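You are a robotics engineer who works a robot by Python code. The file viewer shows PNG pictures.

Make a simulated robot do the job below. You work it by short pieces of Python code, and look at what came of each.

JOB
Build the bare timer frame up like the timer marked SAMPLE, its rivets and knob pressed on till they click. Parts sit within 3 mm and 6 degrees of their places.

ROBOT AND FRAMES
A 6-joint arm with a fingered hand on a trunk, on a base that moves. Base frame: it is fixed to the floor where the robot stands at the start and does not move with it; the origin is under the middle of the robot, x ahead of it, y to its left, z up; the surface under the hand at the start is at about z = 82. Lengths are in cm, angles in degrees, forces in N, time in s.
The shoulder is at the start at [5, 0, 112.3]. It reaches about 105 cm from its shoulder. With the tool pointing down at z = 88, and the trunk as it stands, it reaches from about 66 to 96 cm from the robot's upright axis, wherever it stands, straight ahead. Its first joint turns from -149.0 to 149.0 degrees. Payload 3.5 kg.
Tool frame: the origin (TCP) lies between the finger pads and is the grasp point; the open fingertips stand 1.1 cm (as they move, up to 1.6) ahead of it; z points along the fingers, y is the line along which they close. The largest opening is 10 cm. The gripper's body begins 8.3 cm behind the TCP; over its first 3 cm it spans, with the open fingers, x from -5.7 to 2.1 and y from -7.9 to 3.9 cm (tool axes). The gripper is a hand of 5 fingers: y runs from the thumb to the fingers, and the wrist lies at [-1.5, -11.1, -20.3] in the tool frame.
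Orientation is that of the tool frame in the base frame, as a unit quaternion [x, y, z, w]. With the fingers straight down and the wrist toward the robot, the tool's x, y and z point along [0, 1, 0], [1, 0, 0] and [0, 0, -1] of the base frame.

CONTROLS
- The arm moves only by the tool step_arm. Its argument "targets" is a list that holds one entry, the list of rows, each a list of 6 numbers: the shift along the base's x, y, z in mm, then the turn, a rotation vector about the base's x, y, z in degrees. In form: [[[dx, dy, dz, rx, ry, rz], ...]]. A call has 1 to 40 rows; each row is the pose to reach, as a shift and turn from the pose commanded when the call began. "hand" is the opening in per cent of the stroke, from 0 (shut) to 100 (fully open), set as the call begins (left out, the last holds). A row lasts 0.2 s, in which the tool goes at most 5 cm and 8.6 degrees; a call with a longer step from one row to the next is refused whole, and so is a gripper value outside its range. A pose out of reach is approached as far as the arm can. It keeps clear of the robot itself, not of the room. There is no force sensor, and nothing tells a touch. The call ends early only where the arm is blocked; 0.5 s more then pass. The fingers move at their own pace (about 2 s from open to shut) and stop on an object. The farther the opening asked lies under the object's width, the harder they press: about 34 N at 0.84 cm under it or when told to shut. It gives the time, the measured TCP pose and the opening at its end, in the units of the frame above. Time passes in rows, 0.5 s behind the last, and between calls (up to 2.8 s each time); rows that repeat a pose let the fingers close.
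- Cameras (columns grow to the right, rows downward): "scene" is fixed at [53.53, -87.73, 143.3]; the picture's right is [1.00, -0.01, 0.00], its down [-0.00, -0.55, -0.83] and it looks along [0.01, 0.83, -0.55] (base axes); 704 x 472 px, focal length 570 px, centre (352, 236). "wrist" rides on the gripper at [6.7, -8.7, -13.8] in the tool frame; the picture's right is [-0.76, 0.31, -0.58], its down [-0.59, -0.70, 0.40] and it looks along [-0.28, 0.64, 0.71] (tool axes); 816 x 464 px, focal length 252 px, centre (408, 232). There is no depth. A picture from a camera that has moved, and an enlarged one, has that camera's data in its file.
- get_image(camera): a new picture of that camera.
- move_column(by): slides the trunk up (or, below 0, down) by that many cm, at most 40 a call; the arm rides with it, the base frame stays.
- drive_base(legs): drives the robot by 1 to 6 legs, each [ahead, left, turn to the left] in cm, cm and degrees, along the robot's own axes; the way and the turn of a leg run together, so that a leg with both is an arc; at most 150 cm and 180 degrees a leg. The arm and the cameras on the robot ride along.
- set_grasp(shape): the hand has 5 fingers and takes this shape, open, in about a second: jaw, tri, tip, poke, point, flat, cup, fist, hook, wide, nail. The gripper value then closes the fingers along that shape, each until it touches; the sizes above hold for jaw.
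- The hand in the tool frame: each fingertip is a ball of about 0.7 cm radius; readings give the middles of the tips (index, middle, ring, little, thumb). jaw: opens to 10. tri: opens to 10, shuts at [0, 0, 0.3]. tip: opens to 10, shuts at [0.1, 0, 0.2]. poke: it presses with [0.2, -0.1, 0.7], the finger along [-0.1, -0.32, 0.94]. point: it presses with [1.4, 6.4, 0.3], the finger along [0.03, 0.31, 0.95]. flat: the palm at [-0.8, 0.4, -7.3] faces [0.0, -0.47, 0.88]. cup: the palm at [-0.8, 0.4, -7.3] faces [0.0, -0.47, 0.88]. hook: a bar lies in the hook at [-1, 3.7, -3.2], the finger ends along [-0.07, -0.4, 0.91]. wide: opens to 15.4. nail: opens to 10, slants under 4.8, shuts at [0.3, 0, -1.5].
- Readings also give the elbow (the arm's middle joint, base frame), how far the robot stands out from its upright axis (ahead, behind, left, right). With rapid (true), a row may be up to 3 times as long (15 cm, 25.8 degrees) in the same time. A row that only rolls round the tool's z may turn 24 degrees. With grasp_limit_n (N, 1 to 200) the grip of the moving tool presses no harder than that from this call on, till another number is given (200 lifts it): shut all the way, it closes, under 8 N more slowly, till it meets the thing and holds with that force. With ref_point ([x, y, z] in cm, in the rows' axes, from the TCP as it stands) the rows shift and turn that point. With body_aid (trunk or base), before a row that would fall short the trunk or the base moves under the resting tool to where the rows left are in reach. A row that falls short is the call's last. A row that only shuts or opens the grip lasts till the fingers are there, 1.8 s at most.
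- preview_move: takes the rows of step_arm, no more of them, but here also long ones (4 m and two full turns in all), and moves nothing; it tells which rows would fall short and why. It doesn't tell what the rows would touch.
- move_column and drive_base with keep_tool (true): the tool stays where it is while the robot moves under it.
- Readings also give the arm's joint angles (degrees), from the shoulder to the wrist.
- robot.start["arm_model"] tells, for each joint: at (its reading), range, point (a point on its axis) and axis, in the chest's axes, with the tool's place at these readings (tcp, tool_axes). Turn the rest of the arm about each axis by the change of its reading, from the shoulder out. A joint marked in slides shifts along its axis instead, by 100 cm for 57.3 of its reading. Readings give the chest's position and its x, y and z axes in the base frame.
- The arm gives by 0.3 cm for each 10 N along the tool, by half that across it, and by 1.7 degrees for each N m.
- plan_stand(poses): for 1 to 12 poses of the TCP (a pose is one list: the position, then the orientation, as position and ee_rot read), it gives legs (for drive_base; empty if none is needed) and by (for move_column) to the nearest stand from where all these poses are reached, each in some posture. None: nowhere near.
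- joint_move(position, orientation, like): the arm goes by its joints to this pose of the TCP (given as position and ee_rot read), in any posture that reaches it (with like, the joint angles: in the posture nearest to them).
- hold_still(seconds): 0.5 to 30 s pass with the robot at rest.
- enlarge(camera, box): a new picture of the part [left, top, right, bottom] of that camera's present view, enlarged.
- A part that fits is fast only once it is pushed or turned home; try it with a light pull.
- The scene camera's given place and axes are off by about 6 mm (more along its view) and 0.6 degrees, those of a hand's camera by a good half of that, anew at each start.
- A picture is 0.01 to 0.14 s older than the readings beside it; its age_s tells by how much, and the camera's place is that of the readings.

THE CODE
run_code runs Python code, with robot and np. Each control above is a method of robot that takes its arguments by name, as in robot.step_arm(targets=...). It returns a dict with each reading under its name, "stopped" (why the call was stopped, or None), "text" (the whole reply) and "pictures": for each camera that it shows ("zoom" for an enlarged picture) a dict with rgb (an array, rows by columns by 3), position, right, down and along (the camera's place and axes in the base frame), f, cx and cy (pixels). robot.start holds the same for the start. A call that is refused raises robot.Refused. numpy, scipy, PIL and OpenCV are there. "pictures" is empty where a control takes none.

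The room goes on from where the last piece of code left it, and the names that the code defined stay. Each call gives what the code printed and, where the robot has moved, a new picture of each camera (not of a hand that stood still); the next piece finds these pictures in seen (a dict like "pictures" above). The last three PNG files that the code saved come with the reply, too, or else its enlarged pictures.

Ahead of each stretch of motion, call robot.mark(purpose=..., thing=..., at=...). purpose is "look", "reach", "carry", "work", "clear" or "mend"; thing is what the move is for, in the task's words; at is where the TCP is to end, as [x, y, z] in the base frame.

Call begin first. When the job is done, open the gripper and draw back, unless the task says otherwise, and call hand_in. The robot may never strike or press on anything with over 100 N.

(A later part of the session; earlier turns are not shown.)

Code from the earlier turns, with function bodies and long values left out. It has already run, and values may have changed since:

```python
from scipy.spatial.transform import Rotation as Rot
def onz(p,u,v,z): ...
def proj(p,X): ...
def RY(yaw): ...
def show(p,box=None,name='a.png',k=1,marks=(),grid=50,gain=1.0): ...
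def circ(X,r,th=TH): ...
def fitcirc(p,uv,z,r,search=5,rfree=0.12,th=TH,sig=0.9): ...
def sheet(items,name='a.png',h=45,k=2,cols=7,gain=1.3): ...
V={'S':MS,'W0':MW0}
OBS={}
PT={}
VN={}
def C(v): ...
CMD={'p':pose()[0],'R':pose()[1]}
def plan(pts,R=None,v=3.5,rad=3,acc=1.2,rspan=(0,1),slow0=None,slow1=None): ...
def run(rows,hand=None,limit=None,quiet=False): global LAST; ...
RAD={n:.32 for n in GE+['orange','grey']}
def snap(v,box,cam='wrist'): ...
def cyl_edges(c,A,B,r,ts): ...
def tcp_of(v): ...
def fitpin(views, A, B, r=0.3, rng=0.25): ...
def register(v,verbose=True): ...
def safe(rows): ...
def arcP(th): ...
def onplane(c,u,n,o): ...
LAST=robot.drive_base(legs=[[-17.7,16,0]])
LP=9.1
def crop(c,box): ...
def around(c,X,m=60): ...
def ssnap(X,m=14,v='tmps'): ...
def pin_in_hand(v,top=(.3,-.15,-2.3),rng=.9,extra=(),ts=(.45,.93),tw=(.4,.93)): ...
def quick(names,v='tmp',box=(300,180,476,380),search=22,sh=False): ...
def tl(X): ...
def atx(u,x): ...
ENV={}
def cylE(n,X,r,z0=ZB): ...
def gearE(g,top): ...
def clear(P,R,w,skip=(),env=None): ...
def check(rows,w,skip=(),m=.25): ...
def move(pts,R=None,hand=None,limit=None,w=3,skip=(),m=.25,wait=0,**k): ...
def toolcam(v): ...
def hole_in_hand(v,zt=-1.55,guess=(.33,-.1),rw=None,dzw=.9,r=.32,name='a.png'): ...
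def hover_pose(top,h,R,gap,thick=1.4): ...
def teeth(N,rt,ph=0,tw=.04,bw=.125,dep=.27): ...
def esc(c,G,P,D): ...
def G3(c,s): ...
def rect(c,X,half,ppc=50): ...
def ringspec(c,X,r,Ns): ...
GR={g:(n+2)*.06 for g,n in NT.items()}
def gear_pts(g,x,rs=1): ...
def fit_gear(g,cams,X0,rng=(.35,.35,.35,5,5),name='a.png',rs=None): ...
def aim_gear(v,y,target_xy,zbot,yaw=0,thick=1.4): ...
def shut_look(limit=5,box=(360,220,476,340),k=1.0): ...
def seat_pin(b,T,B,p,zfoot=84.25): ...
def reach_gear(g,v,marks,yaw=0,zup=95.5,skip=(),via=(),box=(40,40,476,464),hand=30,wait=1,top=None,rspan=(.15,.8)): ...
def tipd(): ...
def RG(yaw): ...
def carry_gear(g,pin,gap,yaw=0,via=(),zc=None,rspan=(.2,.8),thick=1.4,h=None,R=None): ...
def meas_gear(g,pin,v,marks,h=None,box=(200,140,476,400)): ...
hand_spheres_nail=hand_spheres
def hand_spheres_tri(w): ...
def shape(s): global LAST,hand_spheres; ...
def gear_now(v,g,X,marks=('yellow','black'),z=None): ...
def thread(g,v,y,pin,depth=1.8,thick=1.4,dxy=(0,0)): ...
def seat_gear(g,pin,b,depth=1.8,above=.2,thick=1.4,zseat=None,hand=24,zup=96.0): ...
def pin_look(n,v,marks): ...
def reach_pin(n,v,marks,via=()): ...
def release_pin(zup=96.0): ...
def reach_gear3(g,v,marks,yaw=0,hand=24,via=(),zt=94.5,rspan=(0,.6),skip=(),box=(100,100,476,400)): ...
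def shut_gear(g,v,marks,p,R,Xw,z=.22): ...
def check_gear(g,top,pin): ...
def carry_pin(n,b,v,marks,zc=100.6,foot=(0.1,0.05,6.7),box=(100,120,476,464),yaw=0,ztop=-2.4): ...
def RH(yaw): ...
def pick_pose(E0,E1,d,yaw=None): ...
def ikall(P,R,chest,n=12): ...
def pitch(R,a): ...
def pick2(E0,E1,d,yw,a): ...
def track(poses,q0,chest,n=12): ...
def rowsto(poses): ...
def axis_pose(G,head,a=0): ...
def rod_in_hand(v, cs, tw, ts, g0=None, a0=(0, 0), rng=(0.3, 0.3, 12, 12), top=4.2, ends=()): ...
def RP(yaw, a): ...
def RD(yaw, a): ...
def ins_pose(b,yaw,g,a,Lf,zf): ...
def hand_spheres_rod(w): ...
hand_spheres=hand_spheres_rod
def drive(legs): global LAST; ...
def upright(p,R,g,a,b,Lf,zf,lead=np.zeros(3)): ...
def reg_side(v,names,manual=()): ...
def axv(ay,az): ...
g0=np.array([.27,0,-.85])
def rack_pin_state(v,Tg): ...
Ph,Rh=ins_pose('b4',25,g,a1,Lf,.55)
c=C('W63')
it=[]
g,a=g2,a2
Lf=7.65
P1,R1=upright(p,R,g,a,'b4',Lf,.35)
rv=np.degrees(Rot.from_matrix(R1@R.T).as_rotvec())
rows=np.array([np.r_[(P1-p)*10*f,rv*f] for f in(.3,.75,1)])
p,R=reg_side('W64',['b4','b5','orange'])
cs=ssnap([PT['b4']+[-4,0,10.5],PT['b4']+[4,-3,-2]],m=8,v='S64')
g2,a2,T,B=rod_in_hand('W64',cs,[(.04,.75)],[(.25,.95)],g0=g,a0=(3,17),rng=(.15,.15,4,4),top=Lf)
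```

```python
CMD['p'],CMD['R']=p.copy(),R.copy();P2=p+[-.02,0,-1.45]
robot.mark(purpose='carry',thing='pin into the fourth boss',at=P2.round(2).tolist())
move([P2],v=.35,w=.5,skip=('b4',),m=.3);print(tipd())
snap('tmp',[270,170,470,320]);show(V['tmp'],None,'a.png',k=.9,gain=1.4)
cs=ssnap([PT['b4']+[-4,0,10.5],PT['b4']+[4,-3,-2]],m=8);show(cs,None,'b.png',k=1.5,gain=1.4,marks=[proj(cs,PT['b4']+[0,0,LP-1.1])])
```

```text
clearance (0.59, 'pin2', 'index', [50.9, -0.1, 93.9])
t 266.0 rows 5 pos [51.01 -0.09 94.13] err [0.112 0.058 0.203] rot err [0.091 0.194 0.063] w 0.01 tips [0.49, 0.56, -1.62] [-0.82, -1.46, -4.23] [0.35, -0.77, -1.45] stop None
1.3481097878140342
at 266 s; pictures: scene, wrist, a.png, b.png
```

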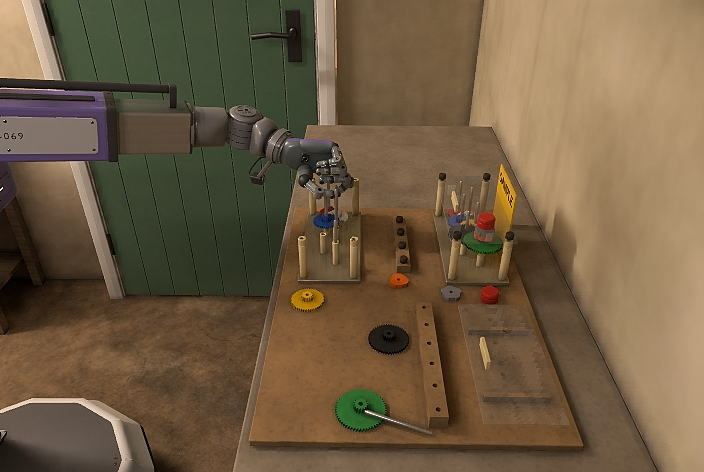

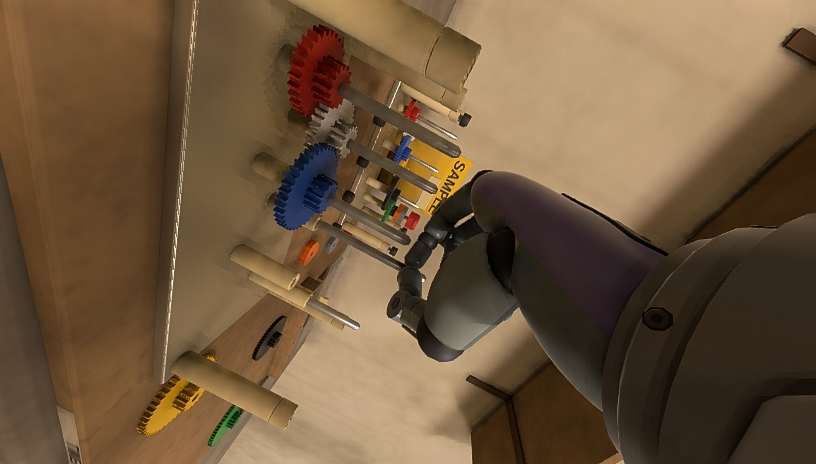

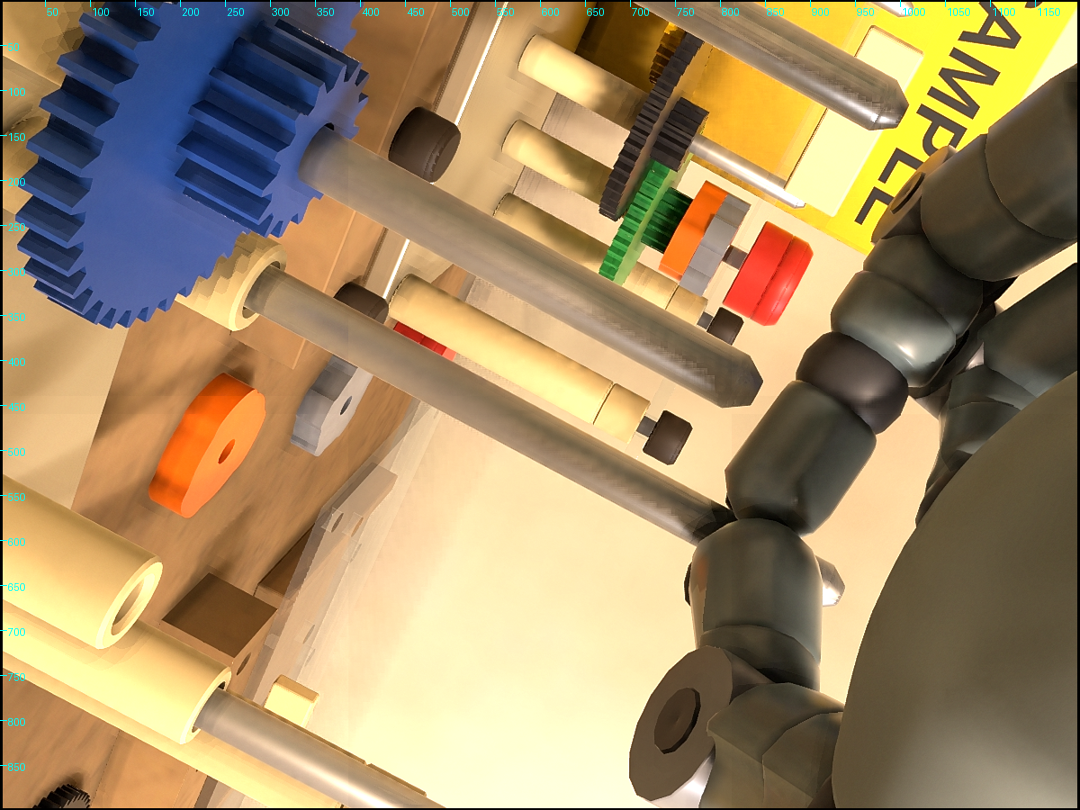

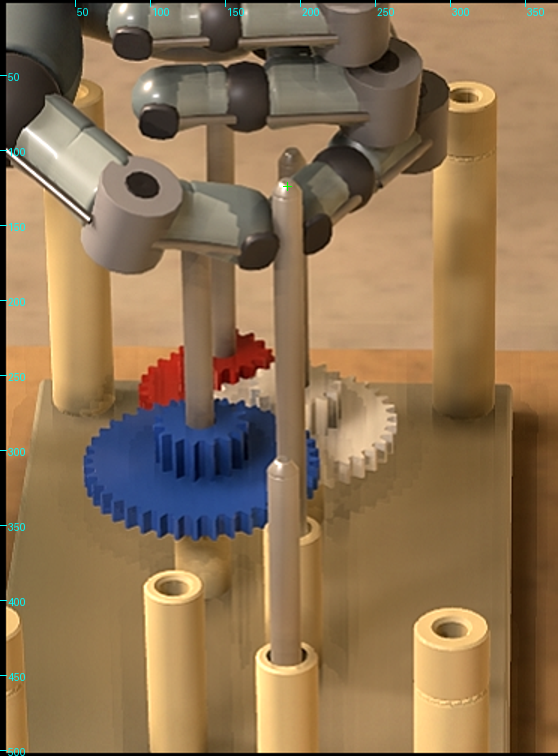

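```python
HELD=None;PT['pin4']=np.r_[PT['b4'][:2],93.07]
Pu=np.r_[CMD['p'][:2],98.0];robot.mark(purpose='clear',thing='pin',at=Pu.round(2).tolist())
move([Pu],hand=14,wait=3,w=1.4,m=.2,slow0=(1.5,1.0))
cylE('pin4',PT['pin4'],.3)
snap('tmp',[240,130,470,340]);c=C('tmp');show(c,None,'c.png',k=.7,gain=1.4,marks=[proj(c,PT[n]) for n in('pin4','pin3','pin6')])
p,R,Xw=reach_gear3('yellow','W65',['yellow','pNL','black'],yaw=0,hand=25,zt=97,rspan=(0,.62))
```

```text
clearance (0.64, 'pin2', 'index', [50.9, -0.1, 93.9])
t 268.6 rows 7 pos [50.96  0.02 98.29] err [0.062 0.168 0.29 ] rot err [-0.471  0.251  0.025] w 1.44 tips [0.42, 1.56, -1.48] [-0.89, -1.21, -3.24] [0.21, -1.49, -1.46] stop None
269.5 [50.97, 0.02, 98.26] [[0.83, 5.27, 0.06], [-0.88, 5.31, 0.42], [-2.37, -1.71, -4.11], [-3.36, -1.63, -4.98], [0.22, -5.64, 0.3]] None
clearance (1.52, 'table', 'thumb', [46.2, -15.4, 84.9])
t 274.3 rows 22 pos [ 46.27 -15.27  85.06] err [0.11  0.09  0.158] rot err [-0.081  0.081  0.324] w 2.65 tips [0.92, 1.87, 0.35] [-0.92, 2.05, 0.34] [-0.04, -2.08, 0.28] stop None
W65 VN [-0.01  -0.025  0.026  0.058  0.071 -0.091] res {'yellow': 1.0, 'pNL': 0.6} tcp [ 46.308 -15.252  85.122] tcp-cmd [0.148 0.108 0.22 ] rot [-0.111  0.064  0.222]
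yellow [ 46.097 -15.405  84.602] r 0.322 in tool [-0.152 -0.211  0.521]
[[ 2.077  1.08   0.166]
 [ 2.264 -0.759  0.179]
 [-1.869  0.105  0.242]]
at 274 s; pictures: scene, wrist, c.png, a.png, b.png
```

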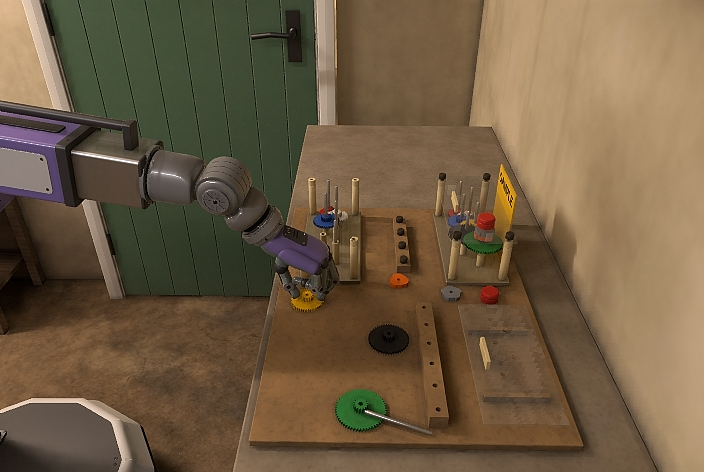

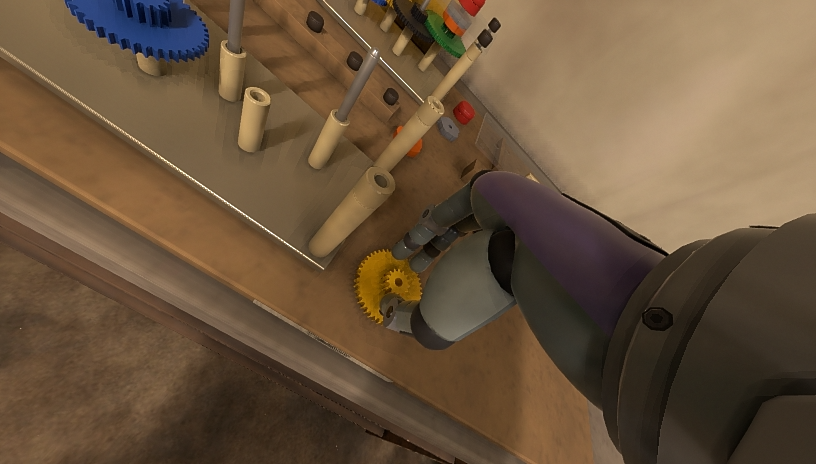

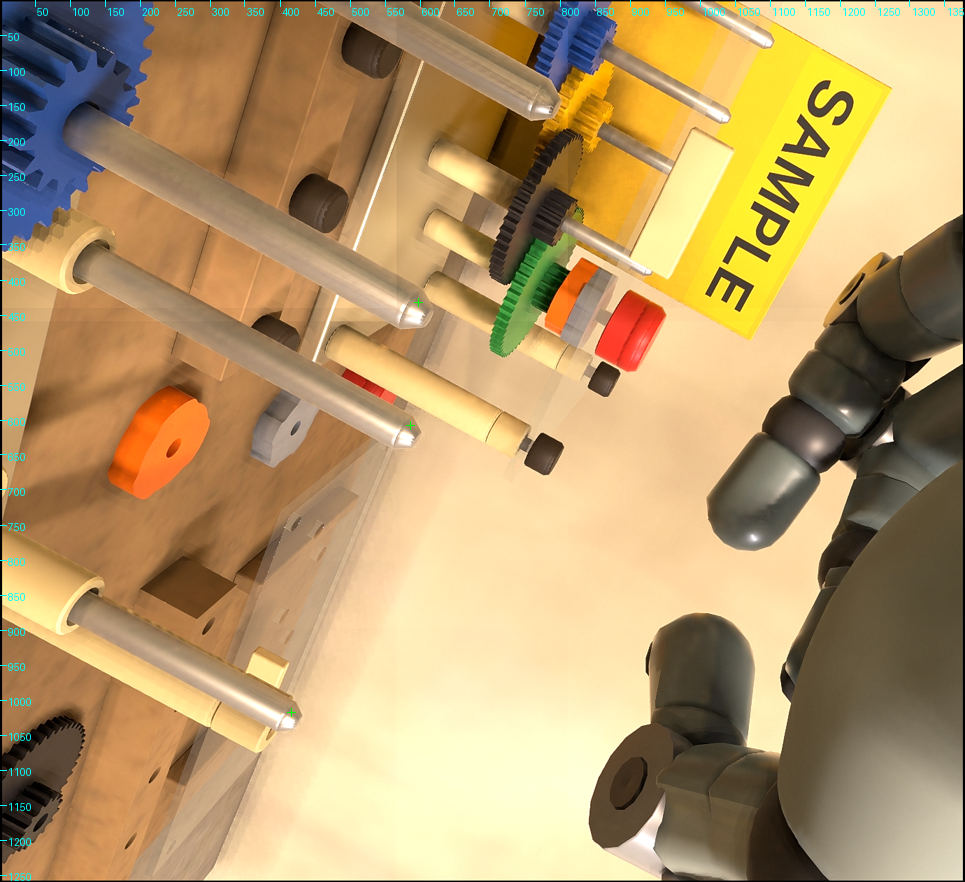

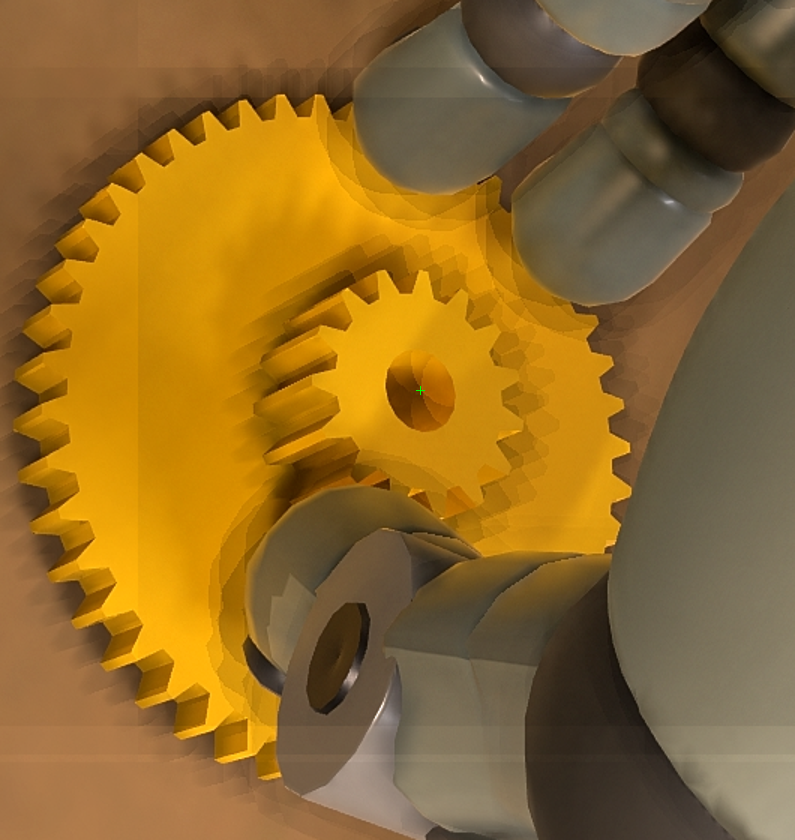

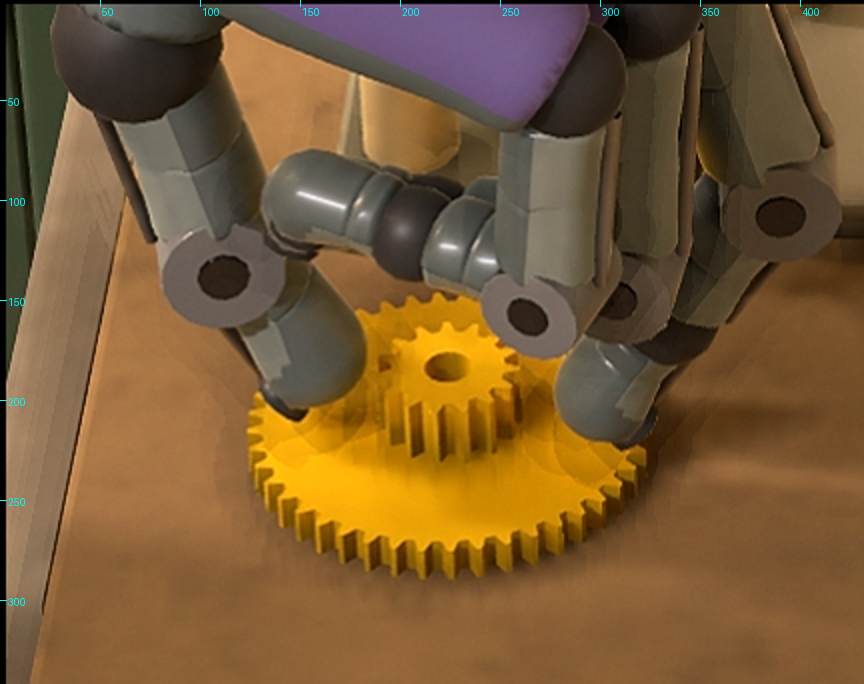

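```python
def settle_shut(g,v,p,R,Xw,zt=84.6):
    h=R.T@(Xw-p);d=R@np.array([h[0]+.05,h[1]-.05,h[2]-.22])*10
    if h[2]>.4:
        run([np.r_[d,0,0,0]],hand=21,limit=3);run([np.zeros(6)]*3,hand=0,limit=3)
    else: run([np.r_[d,0,0,0]]*4,hand=0,limit=3)
    snap(v,[300,200,476,380]);c=C(v);p,R=tcp_of(v)
    u,rr=fitcirc(c,proj(c,p+R@[-.07,.22,.3]),zt,.32,search=18,rfree=.05);Xw=onz(c,*u,zt);print(Xw,'r',rr,'in tool',R.T@(Xw-p))
    show(c,[u[0]-280,u[1]-260,u[0]+250,u[1]+300],'a.png',k=1.3,gain=1.4,marks=[u],grid=0)
settle_shut('yellow','W66',p,R,Xw)
```

```text
t 275.0 rows 1 pos [ 46.07 -15.46  84.89] err [ 0.023 -0.105  0.068] rot err [-0.081  0.081  0.324] w 2.28 tips [0.86, 1.81, 0.45] [-0.95, 1.78, 0.28] [0.01, -1.8, 0.2] stop None
t 276.4 rows 3 pos [ 45.86 -15.47  84.96] err [-0.187 -0.115  0.138] rot err [-0.081  0.081  0.324] w 1.39 tips [0.93, 1.54, 0.44] [-0.87, 0.99, 0.22] [-0.01, -1.34, 0.16] stop None
[ 46.255 -15.524  84.6  ] r 0.32368215714718673 in tool [0.032 0.173 0.33 ]
at 276 s; pictures: scene, wrist, a.png
```

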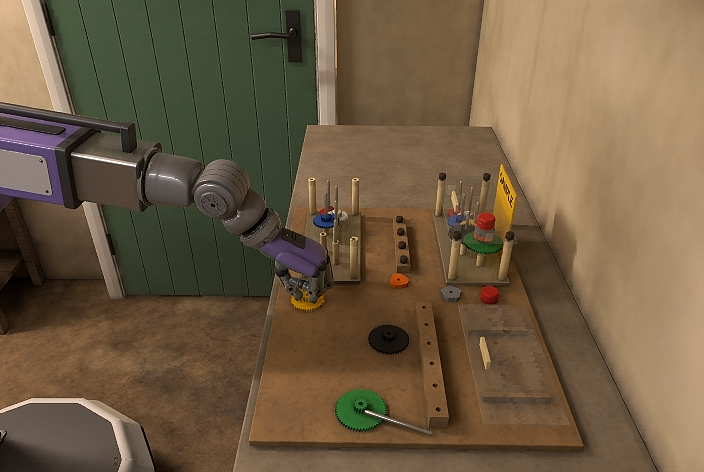

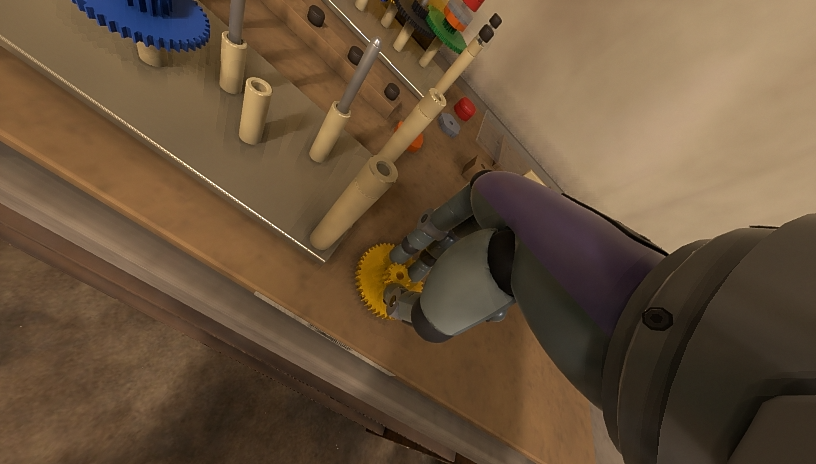

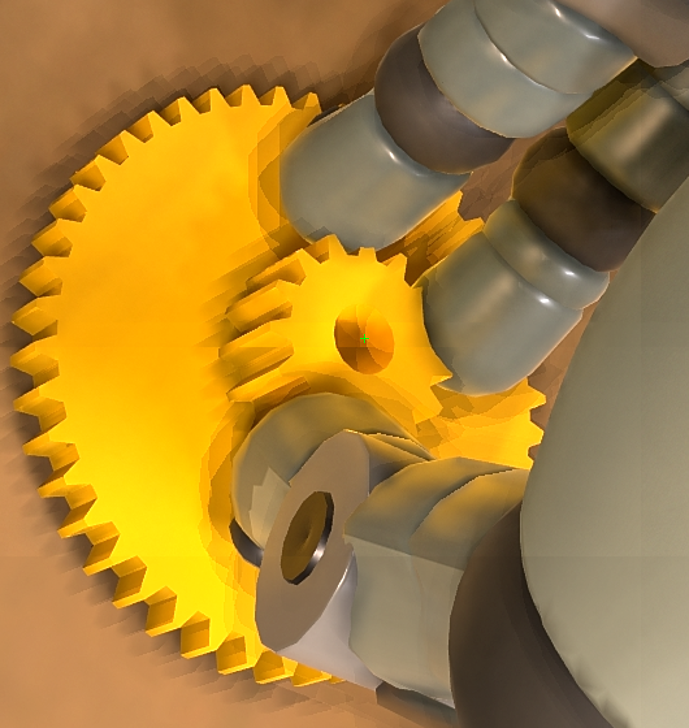

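```python
DISC=None
_tri=hand_spheres_tri
def hand_spheres_disc(w):
    S,lab=_tri(w)
    if DISC is None: return S,lab
    h_,r_,zb=DISC;th=np.linspace(0,2*np.pi,40,endpoint=False)
    P_=np.vstack([np.c_[h_[0]+rr*np.cos(th),h_[1]+rr*np.sin(th),np.full(40,h_[2]+zb-.25),np.full(40,.25)] for rr in(r_-.25,r_*.55)])
    return np.vstack([S,P_]),lab+['part']*len(P_)
def shape(s):
    global LAST,hand_spheres
    LAST=robot.set_grasp(shape=s);hand_spheres=hand_spheres_rod if s=='nail' else hand_spheres_disc
    print(LAST['time_s'],LAST['position'],LAST['fingertips'],LAST['stopped'])
hand_spheres=hand_spheres_disc
def carry_gear(g,pin,gap,R,h=np.array([-0.07,0.22,0.35]),via=(),rspan=(.2,.8),thick=1.4,ease=True,r=None,skip=()):
    global DISC
    p0=CMD['p'].copy();Ph=hover_pose(PT[pin],h,R,gap,thick);zc=Ph[2]+.3
    ENV.pop(g,None);ENV.pop(g+'w',None);DISC=(h,r or GR[g],thick)
    robot.mark(purpose='carry',thing=g+(' gear' if g in GR else ' cam')+' onto its pin',at=Ph.round(2).tolist())
    rows=plan([np.r_[p0[:2],zc]]+list(via)+[Ph],R,rad=[3.5]+[3]*len(via),slow0=(1.6,.8),rspan=rspan);check(rows,1.4,('board','table')+tuple(skip),.4)
    if ease: rows=np.vstack([[[0,0,z,0,0,0] for z in(.6,1.2,1.8)],rows[rows[:,2]>2.5]])
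    safe(rows);run(rows);DISC=None;print(tipd())
def meas_gear(g,pin,v,marks,h=np.array([-0.07,0.22,0.35]),box=(100,100,476,440)):
    p,R=quick(marks,v,box=box,sh=True);c=C(v);X0=p+R@h
    cs=ssnap([PT[pin]-[0,0,3],X0+[0,0,1],X0+[GR[g]+1,0,0],X0-[GR[g]+1,0,0]],m=16,v='S'+v[1:])
    y=fit_gear(g,[c,cs],X0,rng=(.35,.35,.35,8,8));print('in tool',R.T@(y[:3]-p),'off pin',y[:2]-PT[pin][:2])
    u=proj(cs,PT[pin]);show(cs,[u[0]-60,u[1]-50,u[0]+60,u[1]+90],'b.png',k=3,gain=1.5,marks=[u]+list(cyl_edges(cs,PT[pin],PT['b'+pin[-1]],.3,np.linspace(.03,.97,30))),grid=0)
    return p,R,y
carry_gear('yellow','pin4',1.7,RY(0))
p,R,y=meas_gear('yellow','pin4','W67',['pFL','pFR'])
```

```text
clearance (1.7, 'frame', 'part', [46.0, -15.4, 84.8])
t 279.8 rows 15 pos [50.32  0.65 96.51] err [-0.154 -0.112 -0.01 ] rot err [-0.162  0.162  0.324] w 0.76 tips [0.7, 1.33, 0.36] [-0.89, 0.93, 0.41] [0.11, -1.29, 0.29] stop None
2.6865219150418262
W67 VN [-0.006 -0.023  0.066  0.072 -0.02  -0.025] res {'pFL': 1.5, 'pFR': 2.1} tcp [50.328  0.75  96.685] tcp-cmd [-0.146 -0.012  0.165] rot [-0.228  0.241  0.296]
yellow top [50.48   0.745 96.173] tilt [-0.514 -3.934] phase [0.894 0.846]
in tool [-0.003  0.154  0.511] off pin [-0.213  0.053]
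at 280 s; pictures: scene, wrist, c.png, a.png, b.png
```

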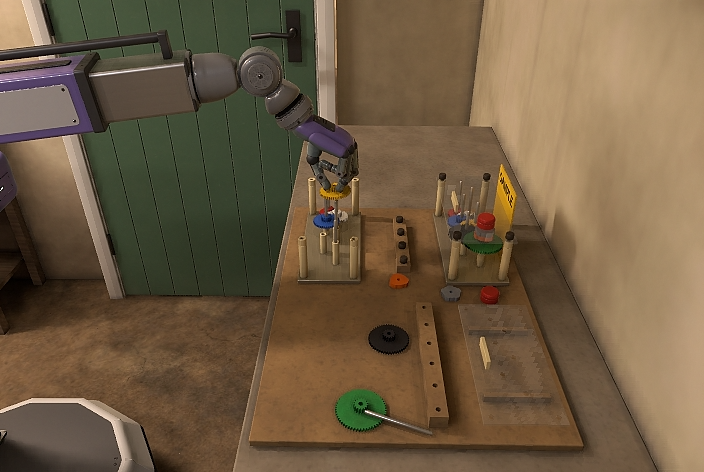

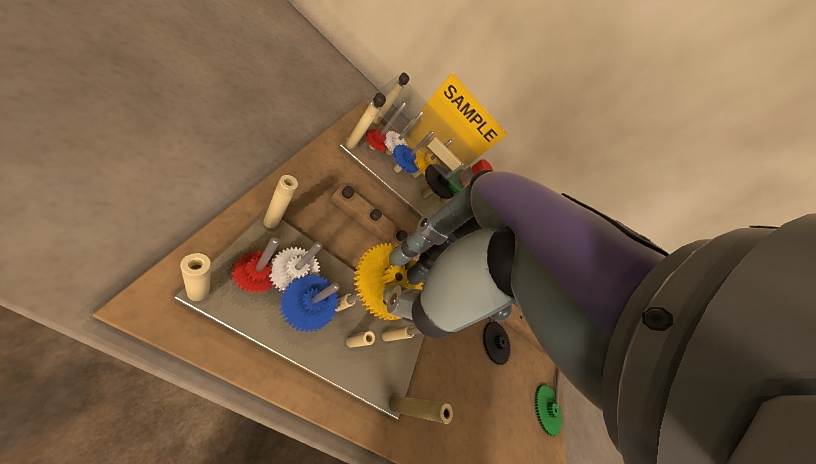

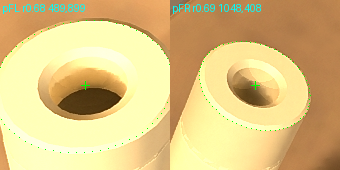

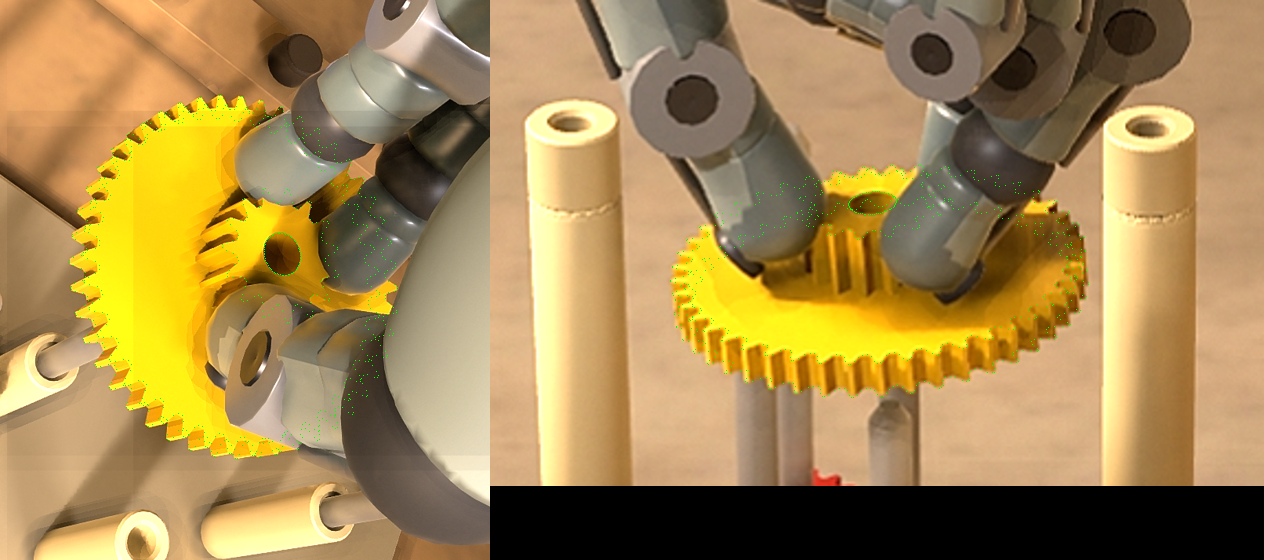

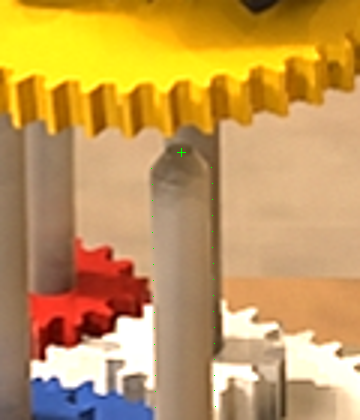

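```python
Rn=thread('yellow','W67',y,'pin4',dxy=(-.02,0))
snap('tmp',[340,220,476,340]);show(V['tmp'],None,'a.png',k=1,gain=1.4)
```

```text
clearance (1.9, 'pin3', 'thumb', [50.6, 0.7, 93.2])
t 281.9 rows 8 pos [50.7   0.62 92.94] err [ 0.143 -0.072 -0.251] rot err [-0.292 -0.445  0.11 ] w 0.04 tips [0.88, 0.82, 0.33] [-0.83, 0.37, 0.39] [-0.02, -0.9, 0.28] stop None
at 282 s; pictures: scene, wrist, a.png
```

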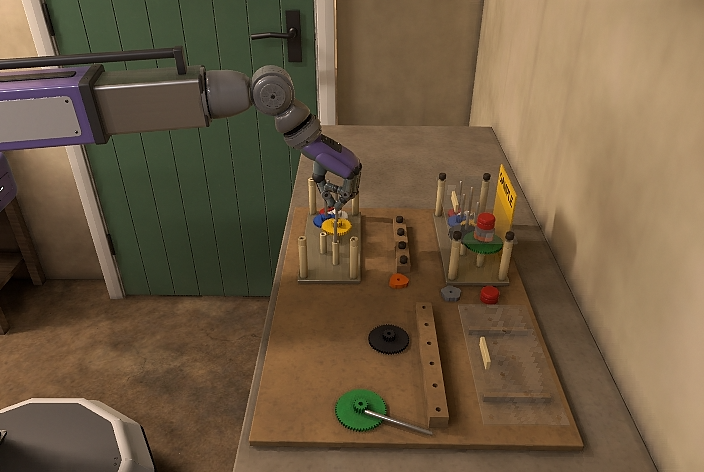

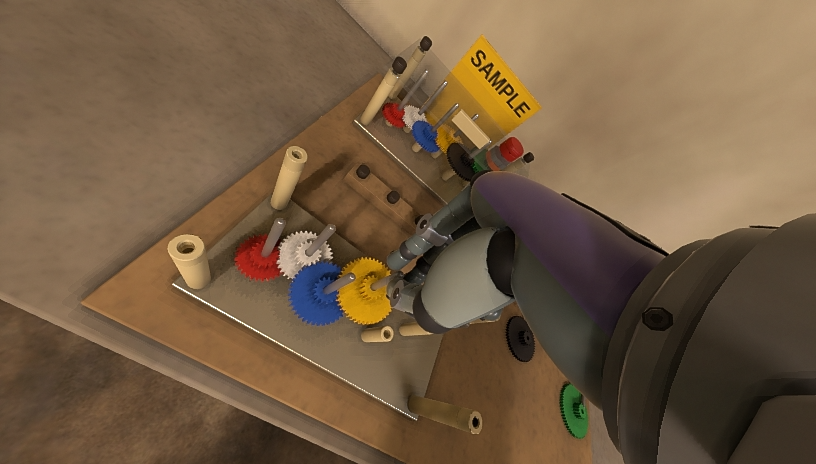

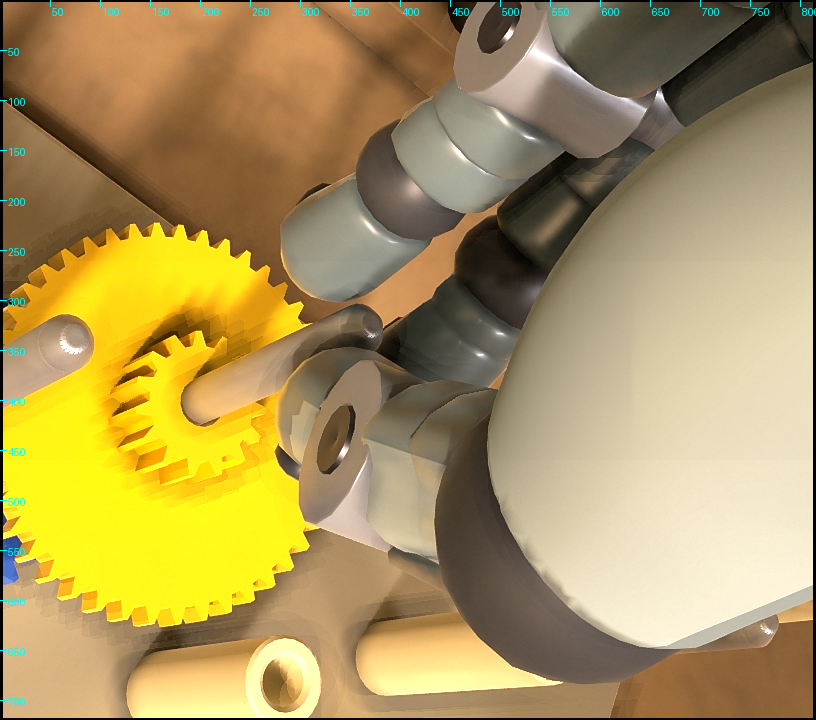

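```python
Pu=np.r_[CMD['p'][:2],96.5];robot.mark(purpose='clear',thing='yellow gear',at=Pu.round(2).tolist())
move([Pu],hand=24,wait=2,w=2.4,m=.05,skip=('pin4',),slow0=(1.2,.9))
top=np.r_[PT['b4'][:2],PT['b4'][2]+1.4];PT['yellow']=top;gearE('yellow',top)
for k in [k for k in OBS if k[1]=='yellow']: del OBS[k]
p,R=quick(['pFL','pFR'],'W68',box=(100,100,476,440));c=C('W68')
cs=ssnap([top+[4.5,3,5.5],top-[4.5,4,3]],m=8);y=fit_gear('yellow',[c,cs],top,rng=(.25,.25,.5,4,4));print(y[:3]-top)
show(cs,None,'b.png',k=2,gain=1.3,marks=[proj(cs,PT['pin4'])])
```

```text
clearance (1.89, 'pin3', 'thumb', [50.6, 0.7, 93.2])
t 284.1 rows 6 pos [50.67  0.68 96.22] err [ 0.113 -0.012 -0.28 ] rot err [-0.292 -0.445  0.11 ] w 2.5 tips [0.84, 1.89, 0.38] [-0.82, 2.02, 0.4] [-0.06, -1.99, 0.27] stop None
W68 VN [-0.022 -0.034  0.064  0.048 -0.131  0.04 ] res {'pFL': 1.8, 'pFR': 2.4} tcp [50.662  0.616 96.455] tcp-cmd [ 0.105 -0.076 -0.045] rot [-0.238 -0.258 -0.073]
yellow top [50.702  0.621 88.788] tilt [-0.067 -0.142] phase [0.312 0.32 ]
[ 0.008 -0.071  0.06 ]
at 284 s; pictures: scene, wrist, a.png, b.png
```

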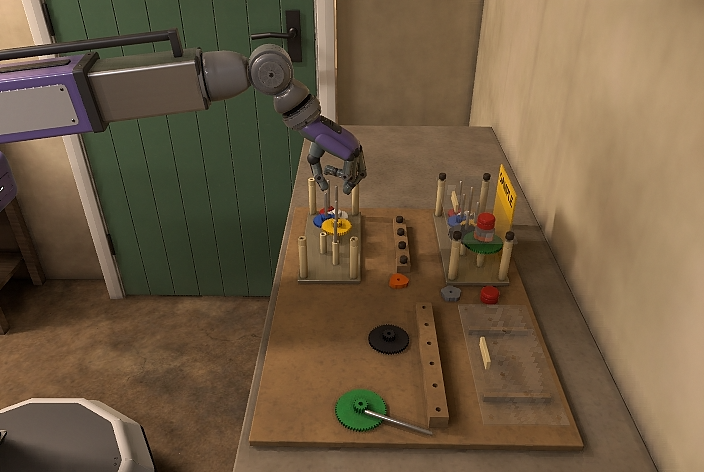

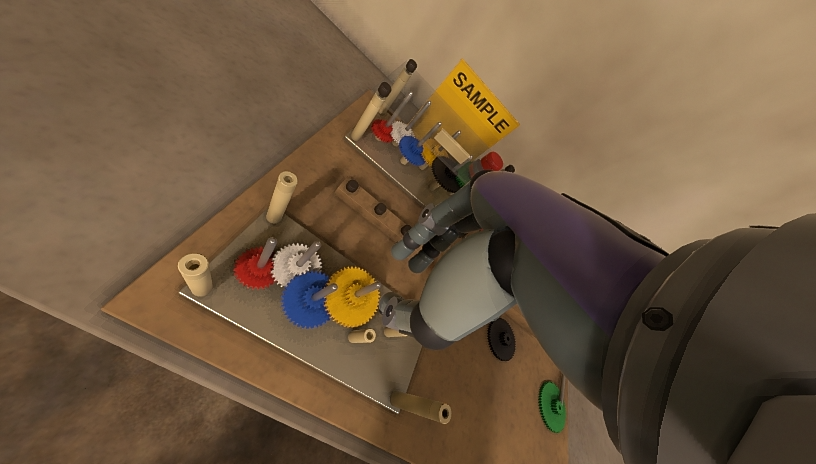

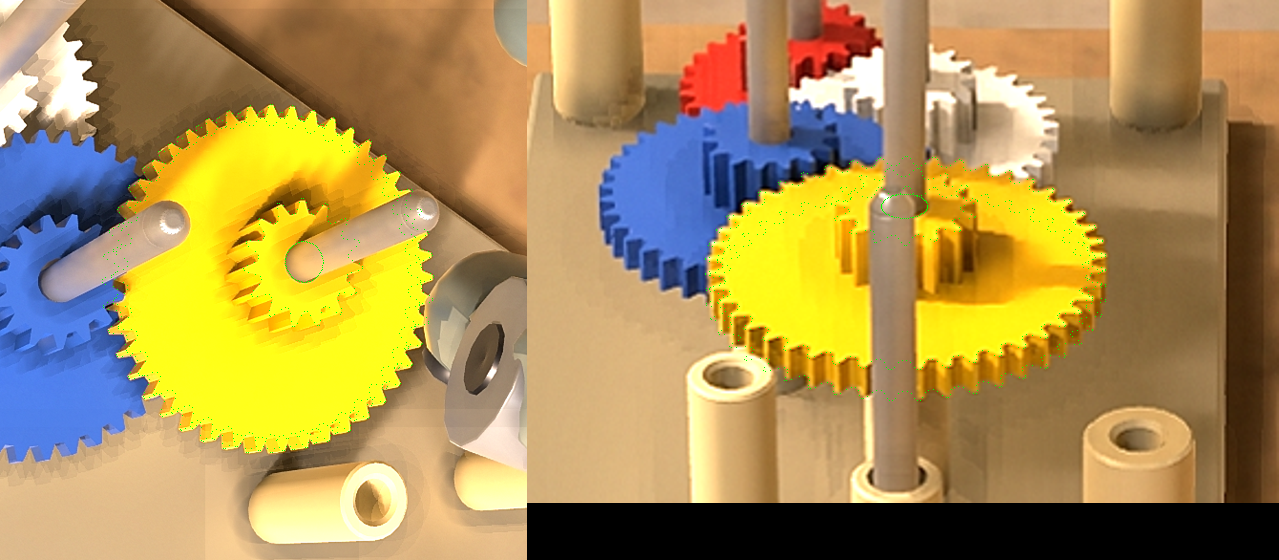

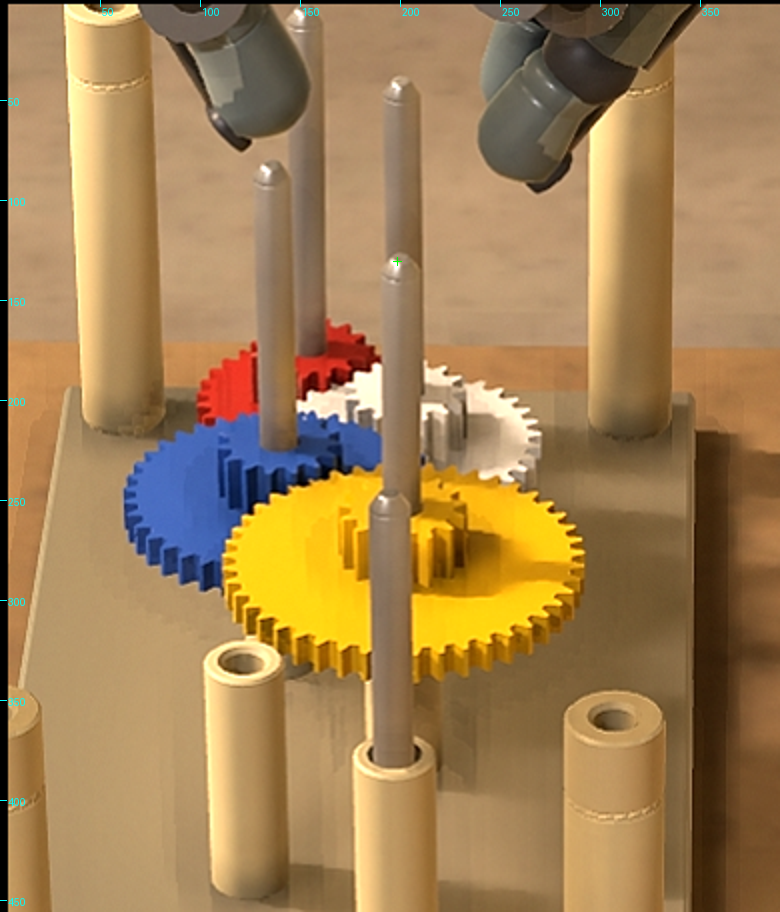

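```python
hs=hand_spheres;hand_spheres=hand_spheres_nail
for ay,az in((-4,23),(3,17),(0,20)):
  for Lf,dep in((4.7,1.0),(4.7,2.0),(5.3,1.0)):
    print(ay,az,Lf,dep,[(yw,)+clear(*ins_pose('b5',yw,g0,axv(ay,az),Lf,-dep),1.4)[:2] for yw in(-20,-10,0,70,75,80,85,90,95)])
cs2=C('S47');A0=onz(cs2,647,320,83.47);A1=onz(cs2,238,189,84.2);A0,A1=fitpin([(cs2,np.linspace(.06,.94,40))],A0,A1,rng=.12);print(A0,A1,np.linalg.norm(A0-A1))
GPA=np.array([.27,-.03,-1.15])
axA=(A0-A1)/np.linalg.norm(A0-A1);GA=A0-axA*4.7;hdA=np.degrees(np.arctan2(axA[1],axA[0]))
RA=pitch(RY(hdA-90),0);PA=GA-RA@GPA;print(hdA,GA,PA,clear(PA,RA,1.5,skip=('board','table')))
for base in((-18.5,-10),(-17,-10),(-20,-22),(-20,-30),(-16,-47)):
    ch=np.array([base[0],base[1],112.26]);Pi,Ri=ins_pose('b5',84,g0,axv(0,20),4.7,.6)
    print(base,'pick',ikall(PA,RA,ch,8),'insert',ikall(Pi,Ri,ch,8),'above',ikall(Pi+[0,0,6],Ri,ch,5)[:1])
hand_spheres=hs
```

```text
-4 23 4.7 1.0 [(-20, 0.06, 'pin2'), (-10, 0.22, 'pin2'), (0, 0.16, 'pin3'), (70, 0.42, 'pin3'), (75, 0.82, 'pin3'), (80, 1.26, 'pin3'), (85, 1.52, 'pNL'), (90, 1.26, 'pNL'), (95, 1.08, 'pNL')]
-4 23 4.7 2.0 [(-20, -0.86, 'pin2'), (-10, -0.37, 'pin2'), (0, -0.36, 'pin4'), (70, 0.42, 'pin3'), (75, 0.82, 'pin3'), (80, 1.26, 'pin3'), (85, 1.05, 'pNL'), (90, 0.65, 'pNL'), (95, 0.35, 'pNL')]
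-4 23 5.3 1.0 [(-20, 0.63, 'pin2'), (-10, 0.71, 'pin2'), (0, 0.6, 'pin4'), (70, 0.42, 'pin3'), (75, 0.83, 'pin3'), (80, 1.26, 'pin3'), (85, 1.7, 'pin3'), (90, 1.7, 'pNL'), (95, 1.57, 'pNL')]
3 17 4.7 1.0 [(-20, -0.77, 'pin2'), (-10, -0.59, 'pin2'), (0, -0.19, 'pin2'), (70, 0.42, 'pin3'), (75, 0.84, 'pin3'), (80, 1.29, 'pin3'), (85, 1.74, 'pin3'), (90, 1.55, 'pNL'), (95, 1.33, 'pNL')]
3 17 4.7 2.0 [(-20, -1.46, 'pin2'), (-10, -0.73, 'pin2'), (0, -0.31, 'pin4'), (70, 0.42, 'pin3'), (75, 0.84, 'pin3'), (80, 1.29, 'pin3'), (85, 1.35, 'pNL'), (90, 0.97, 'pNL'), (95, 0.63, 'pNL')]
3 17 5.3 1.0 [(-20, -0.19, 'pin2'), (-10, -0.17, 'pin2'), (0, 0.06, 'pin2'), (70, 0.42, 'pin3'), (75, 0.84, 'pin3'), (80, 1.29, 'pin3'), (85, 1.74, 'pin3'), (90, 1.92, 'pin6'), (95, 1.62, 'pin6')]
0 20 4.7 1.0 [(-20, -0.35, 'pin2'), (-10, -0.21, 'pin2'), (0, 0.0, 'pin3'), (70, 0.41, 'pin3'), (75, 0.83, 'pin3'), (80, 1.27, 'pin3'), (85, 1.69, 'pNL'), (90, 1.44, 'pNL'), (95, 1.24, 'pNL')]
0 20 4.7 2.0 [(-20, -1.24, 'pin2'), (-10, -0.6, 'pin2'), (0, -0.4, 'pin4'), (70, 0.41, 'pin3'), (75, 0.83, 'pin3'), (80, 1.27, 'pin3'), (85, 1.22, 'pNL'), (90, 0.84, 'pNL'), (95, 0.52, 'pNL')]
0 20 5.3 1.0 [(-20, 0.23, 'pin2'), (-10, 0.26, 'pin2'), (0, 0.38, 'pin3'), (70, 0.41, 'pin3'), (75, 0.83, 'pin3'), (80, 1.27, 'pin3'), (85, 1.72, 'pin3'), (90, 1.87, 'pNL'), (95, 1.59, 'pin6')]
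[ 63.32 -41.82  83.47] [ 54.826 -38.868  84.2  ] 9.021658932655422
-19.165078448262168 [ 58.895 -40.282  83.85 ] [ 58.63  -40.222  82.7  ] (0.92, 'greenw', 'thumb')
(-18.5, -10) pick [[15.0, 83.0, 17.0, 143.0, 87.0, -82.0], [15.0, 83.0, 17.0, -37.0, -87.0, 98.0]] insert [[2.0, 76.0, -2.0, -98.0, 34.0, 11.0], [2.0, 76.0, -2.0, 82.0, -34.0, -169.0]] above [[2.0, 84.0, -3.0, -109.0, 36.0, 24.0]]
(-17, -10) pick [[15.0, 83.0, 16.0, 143.0, 87.0, -82.0], [15.0, 83.0, 16.0, -37.0, -87.0, 98.0]] insert [[2.0, 76.0, -3.0, -97.0, 34.0, 10.0], [2.0, 76.0, -3.0, 83.0, -34.0, -170.0]] above [[2.0, 84.0, -3.0, -108.0, 36.0, 24.0]]
(-20, -22) pick [[5.0, 83.0, 16.0, 144.0, 93.0, -75.0], [5.0, 83.0, 16.0, -36.0, -93.0, 105.0]] insert [[-13.0, 77.0, -1.0, -100.0, 19.0, 18.0], [-13.0, 77.0, -1.0, 80.0, -19.0, -162.0]] above [[-13.0, 84.0, -1.0, -119.0, 22.0, 37.0]]
(-20, -30) pick [[-1.0, 83.0, 16.0, 145.0, 96.0, -70.0], [-1.0, 83.0, 16.0, -35.0, -96.0, 110.0]] insert [[-22.0, 77.0, 1.0, -109.0, 11.0, 29.0], [-22.0, 78.0, 1.0, 71.0, -11.0, -151.0]] above [[-22.0, 84.0, 0.0, -136.0, 15.0, 56.0]]
(-16, -47) pick [[-14.0, 83.0, 15.0, 149.0, 103.0, -59.0], [-14.0, 83.0, 15.0, -31.0, -103.0, 121.0]] insert [[-41.0, 79.0, 4.0, -59.0, -9.0, -16.0], [-41.0, 79.0, 4.0, 121.0, 9.0, 163.0]] above [[-41.0, 85.0, 3.0, -36.0, -14.0, -40.0]]
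at 284 s; pictures: none, as the robot has not moved
```

```python
import inspect
cs=robot.get_image(camera='scene')['pictures']['scene'];show(cs,None,'a.png',k=1.6,gain=1.1)
A0=np.array([63.32,-41.82,83.47]);A1=np.array([54.83,-38.87,84.2])
c=ssnap([A0+[3,-2,-1],A1+[-5,0,3],PT['black']+[0,4,0]],m=10);show(c,None,'b.png',k=1.5,gain=1.2,marks=[proj(c,A0),proj(c,A1)])
cw=robot.get_image(camera='wrist')['pictures']['wrist'];show(cw,None,'c.png',k=1.5,gain=1.1)
```

```text
at 284 s; pictures: a.png, b.png, c.png
```

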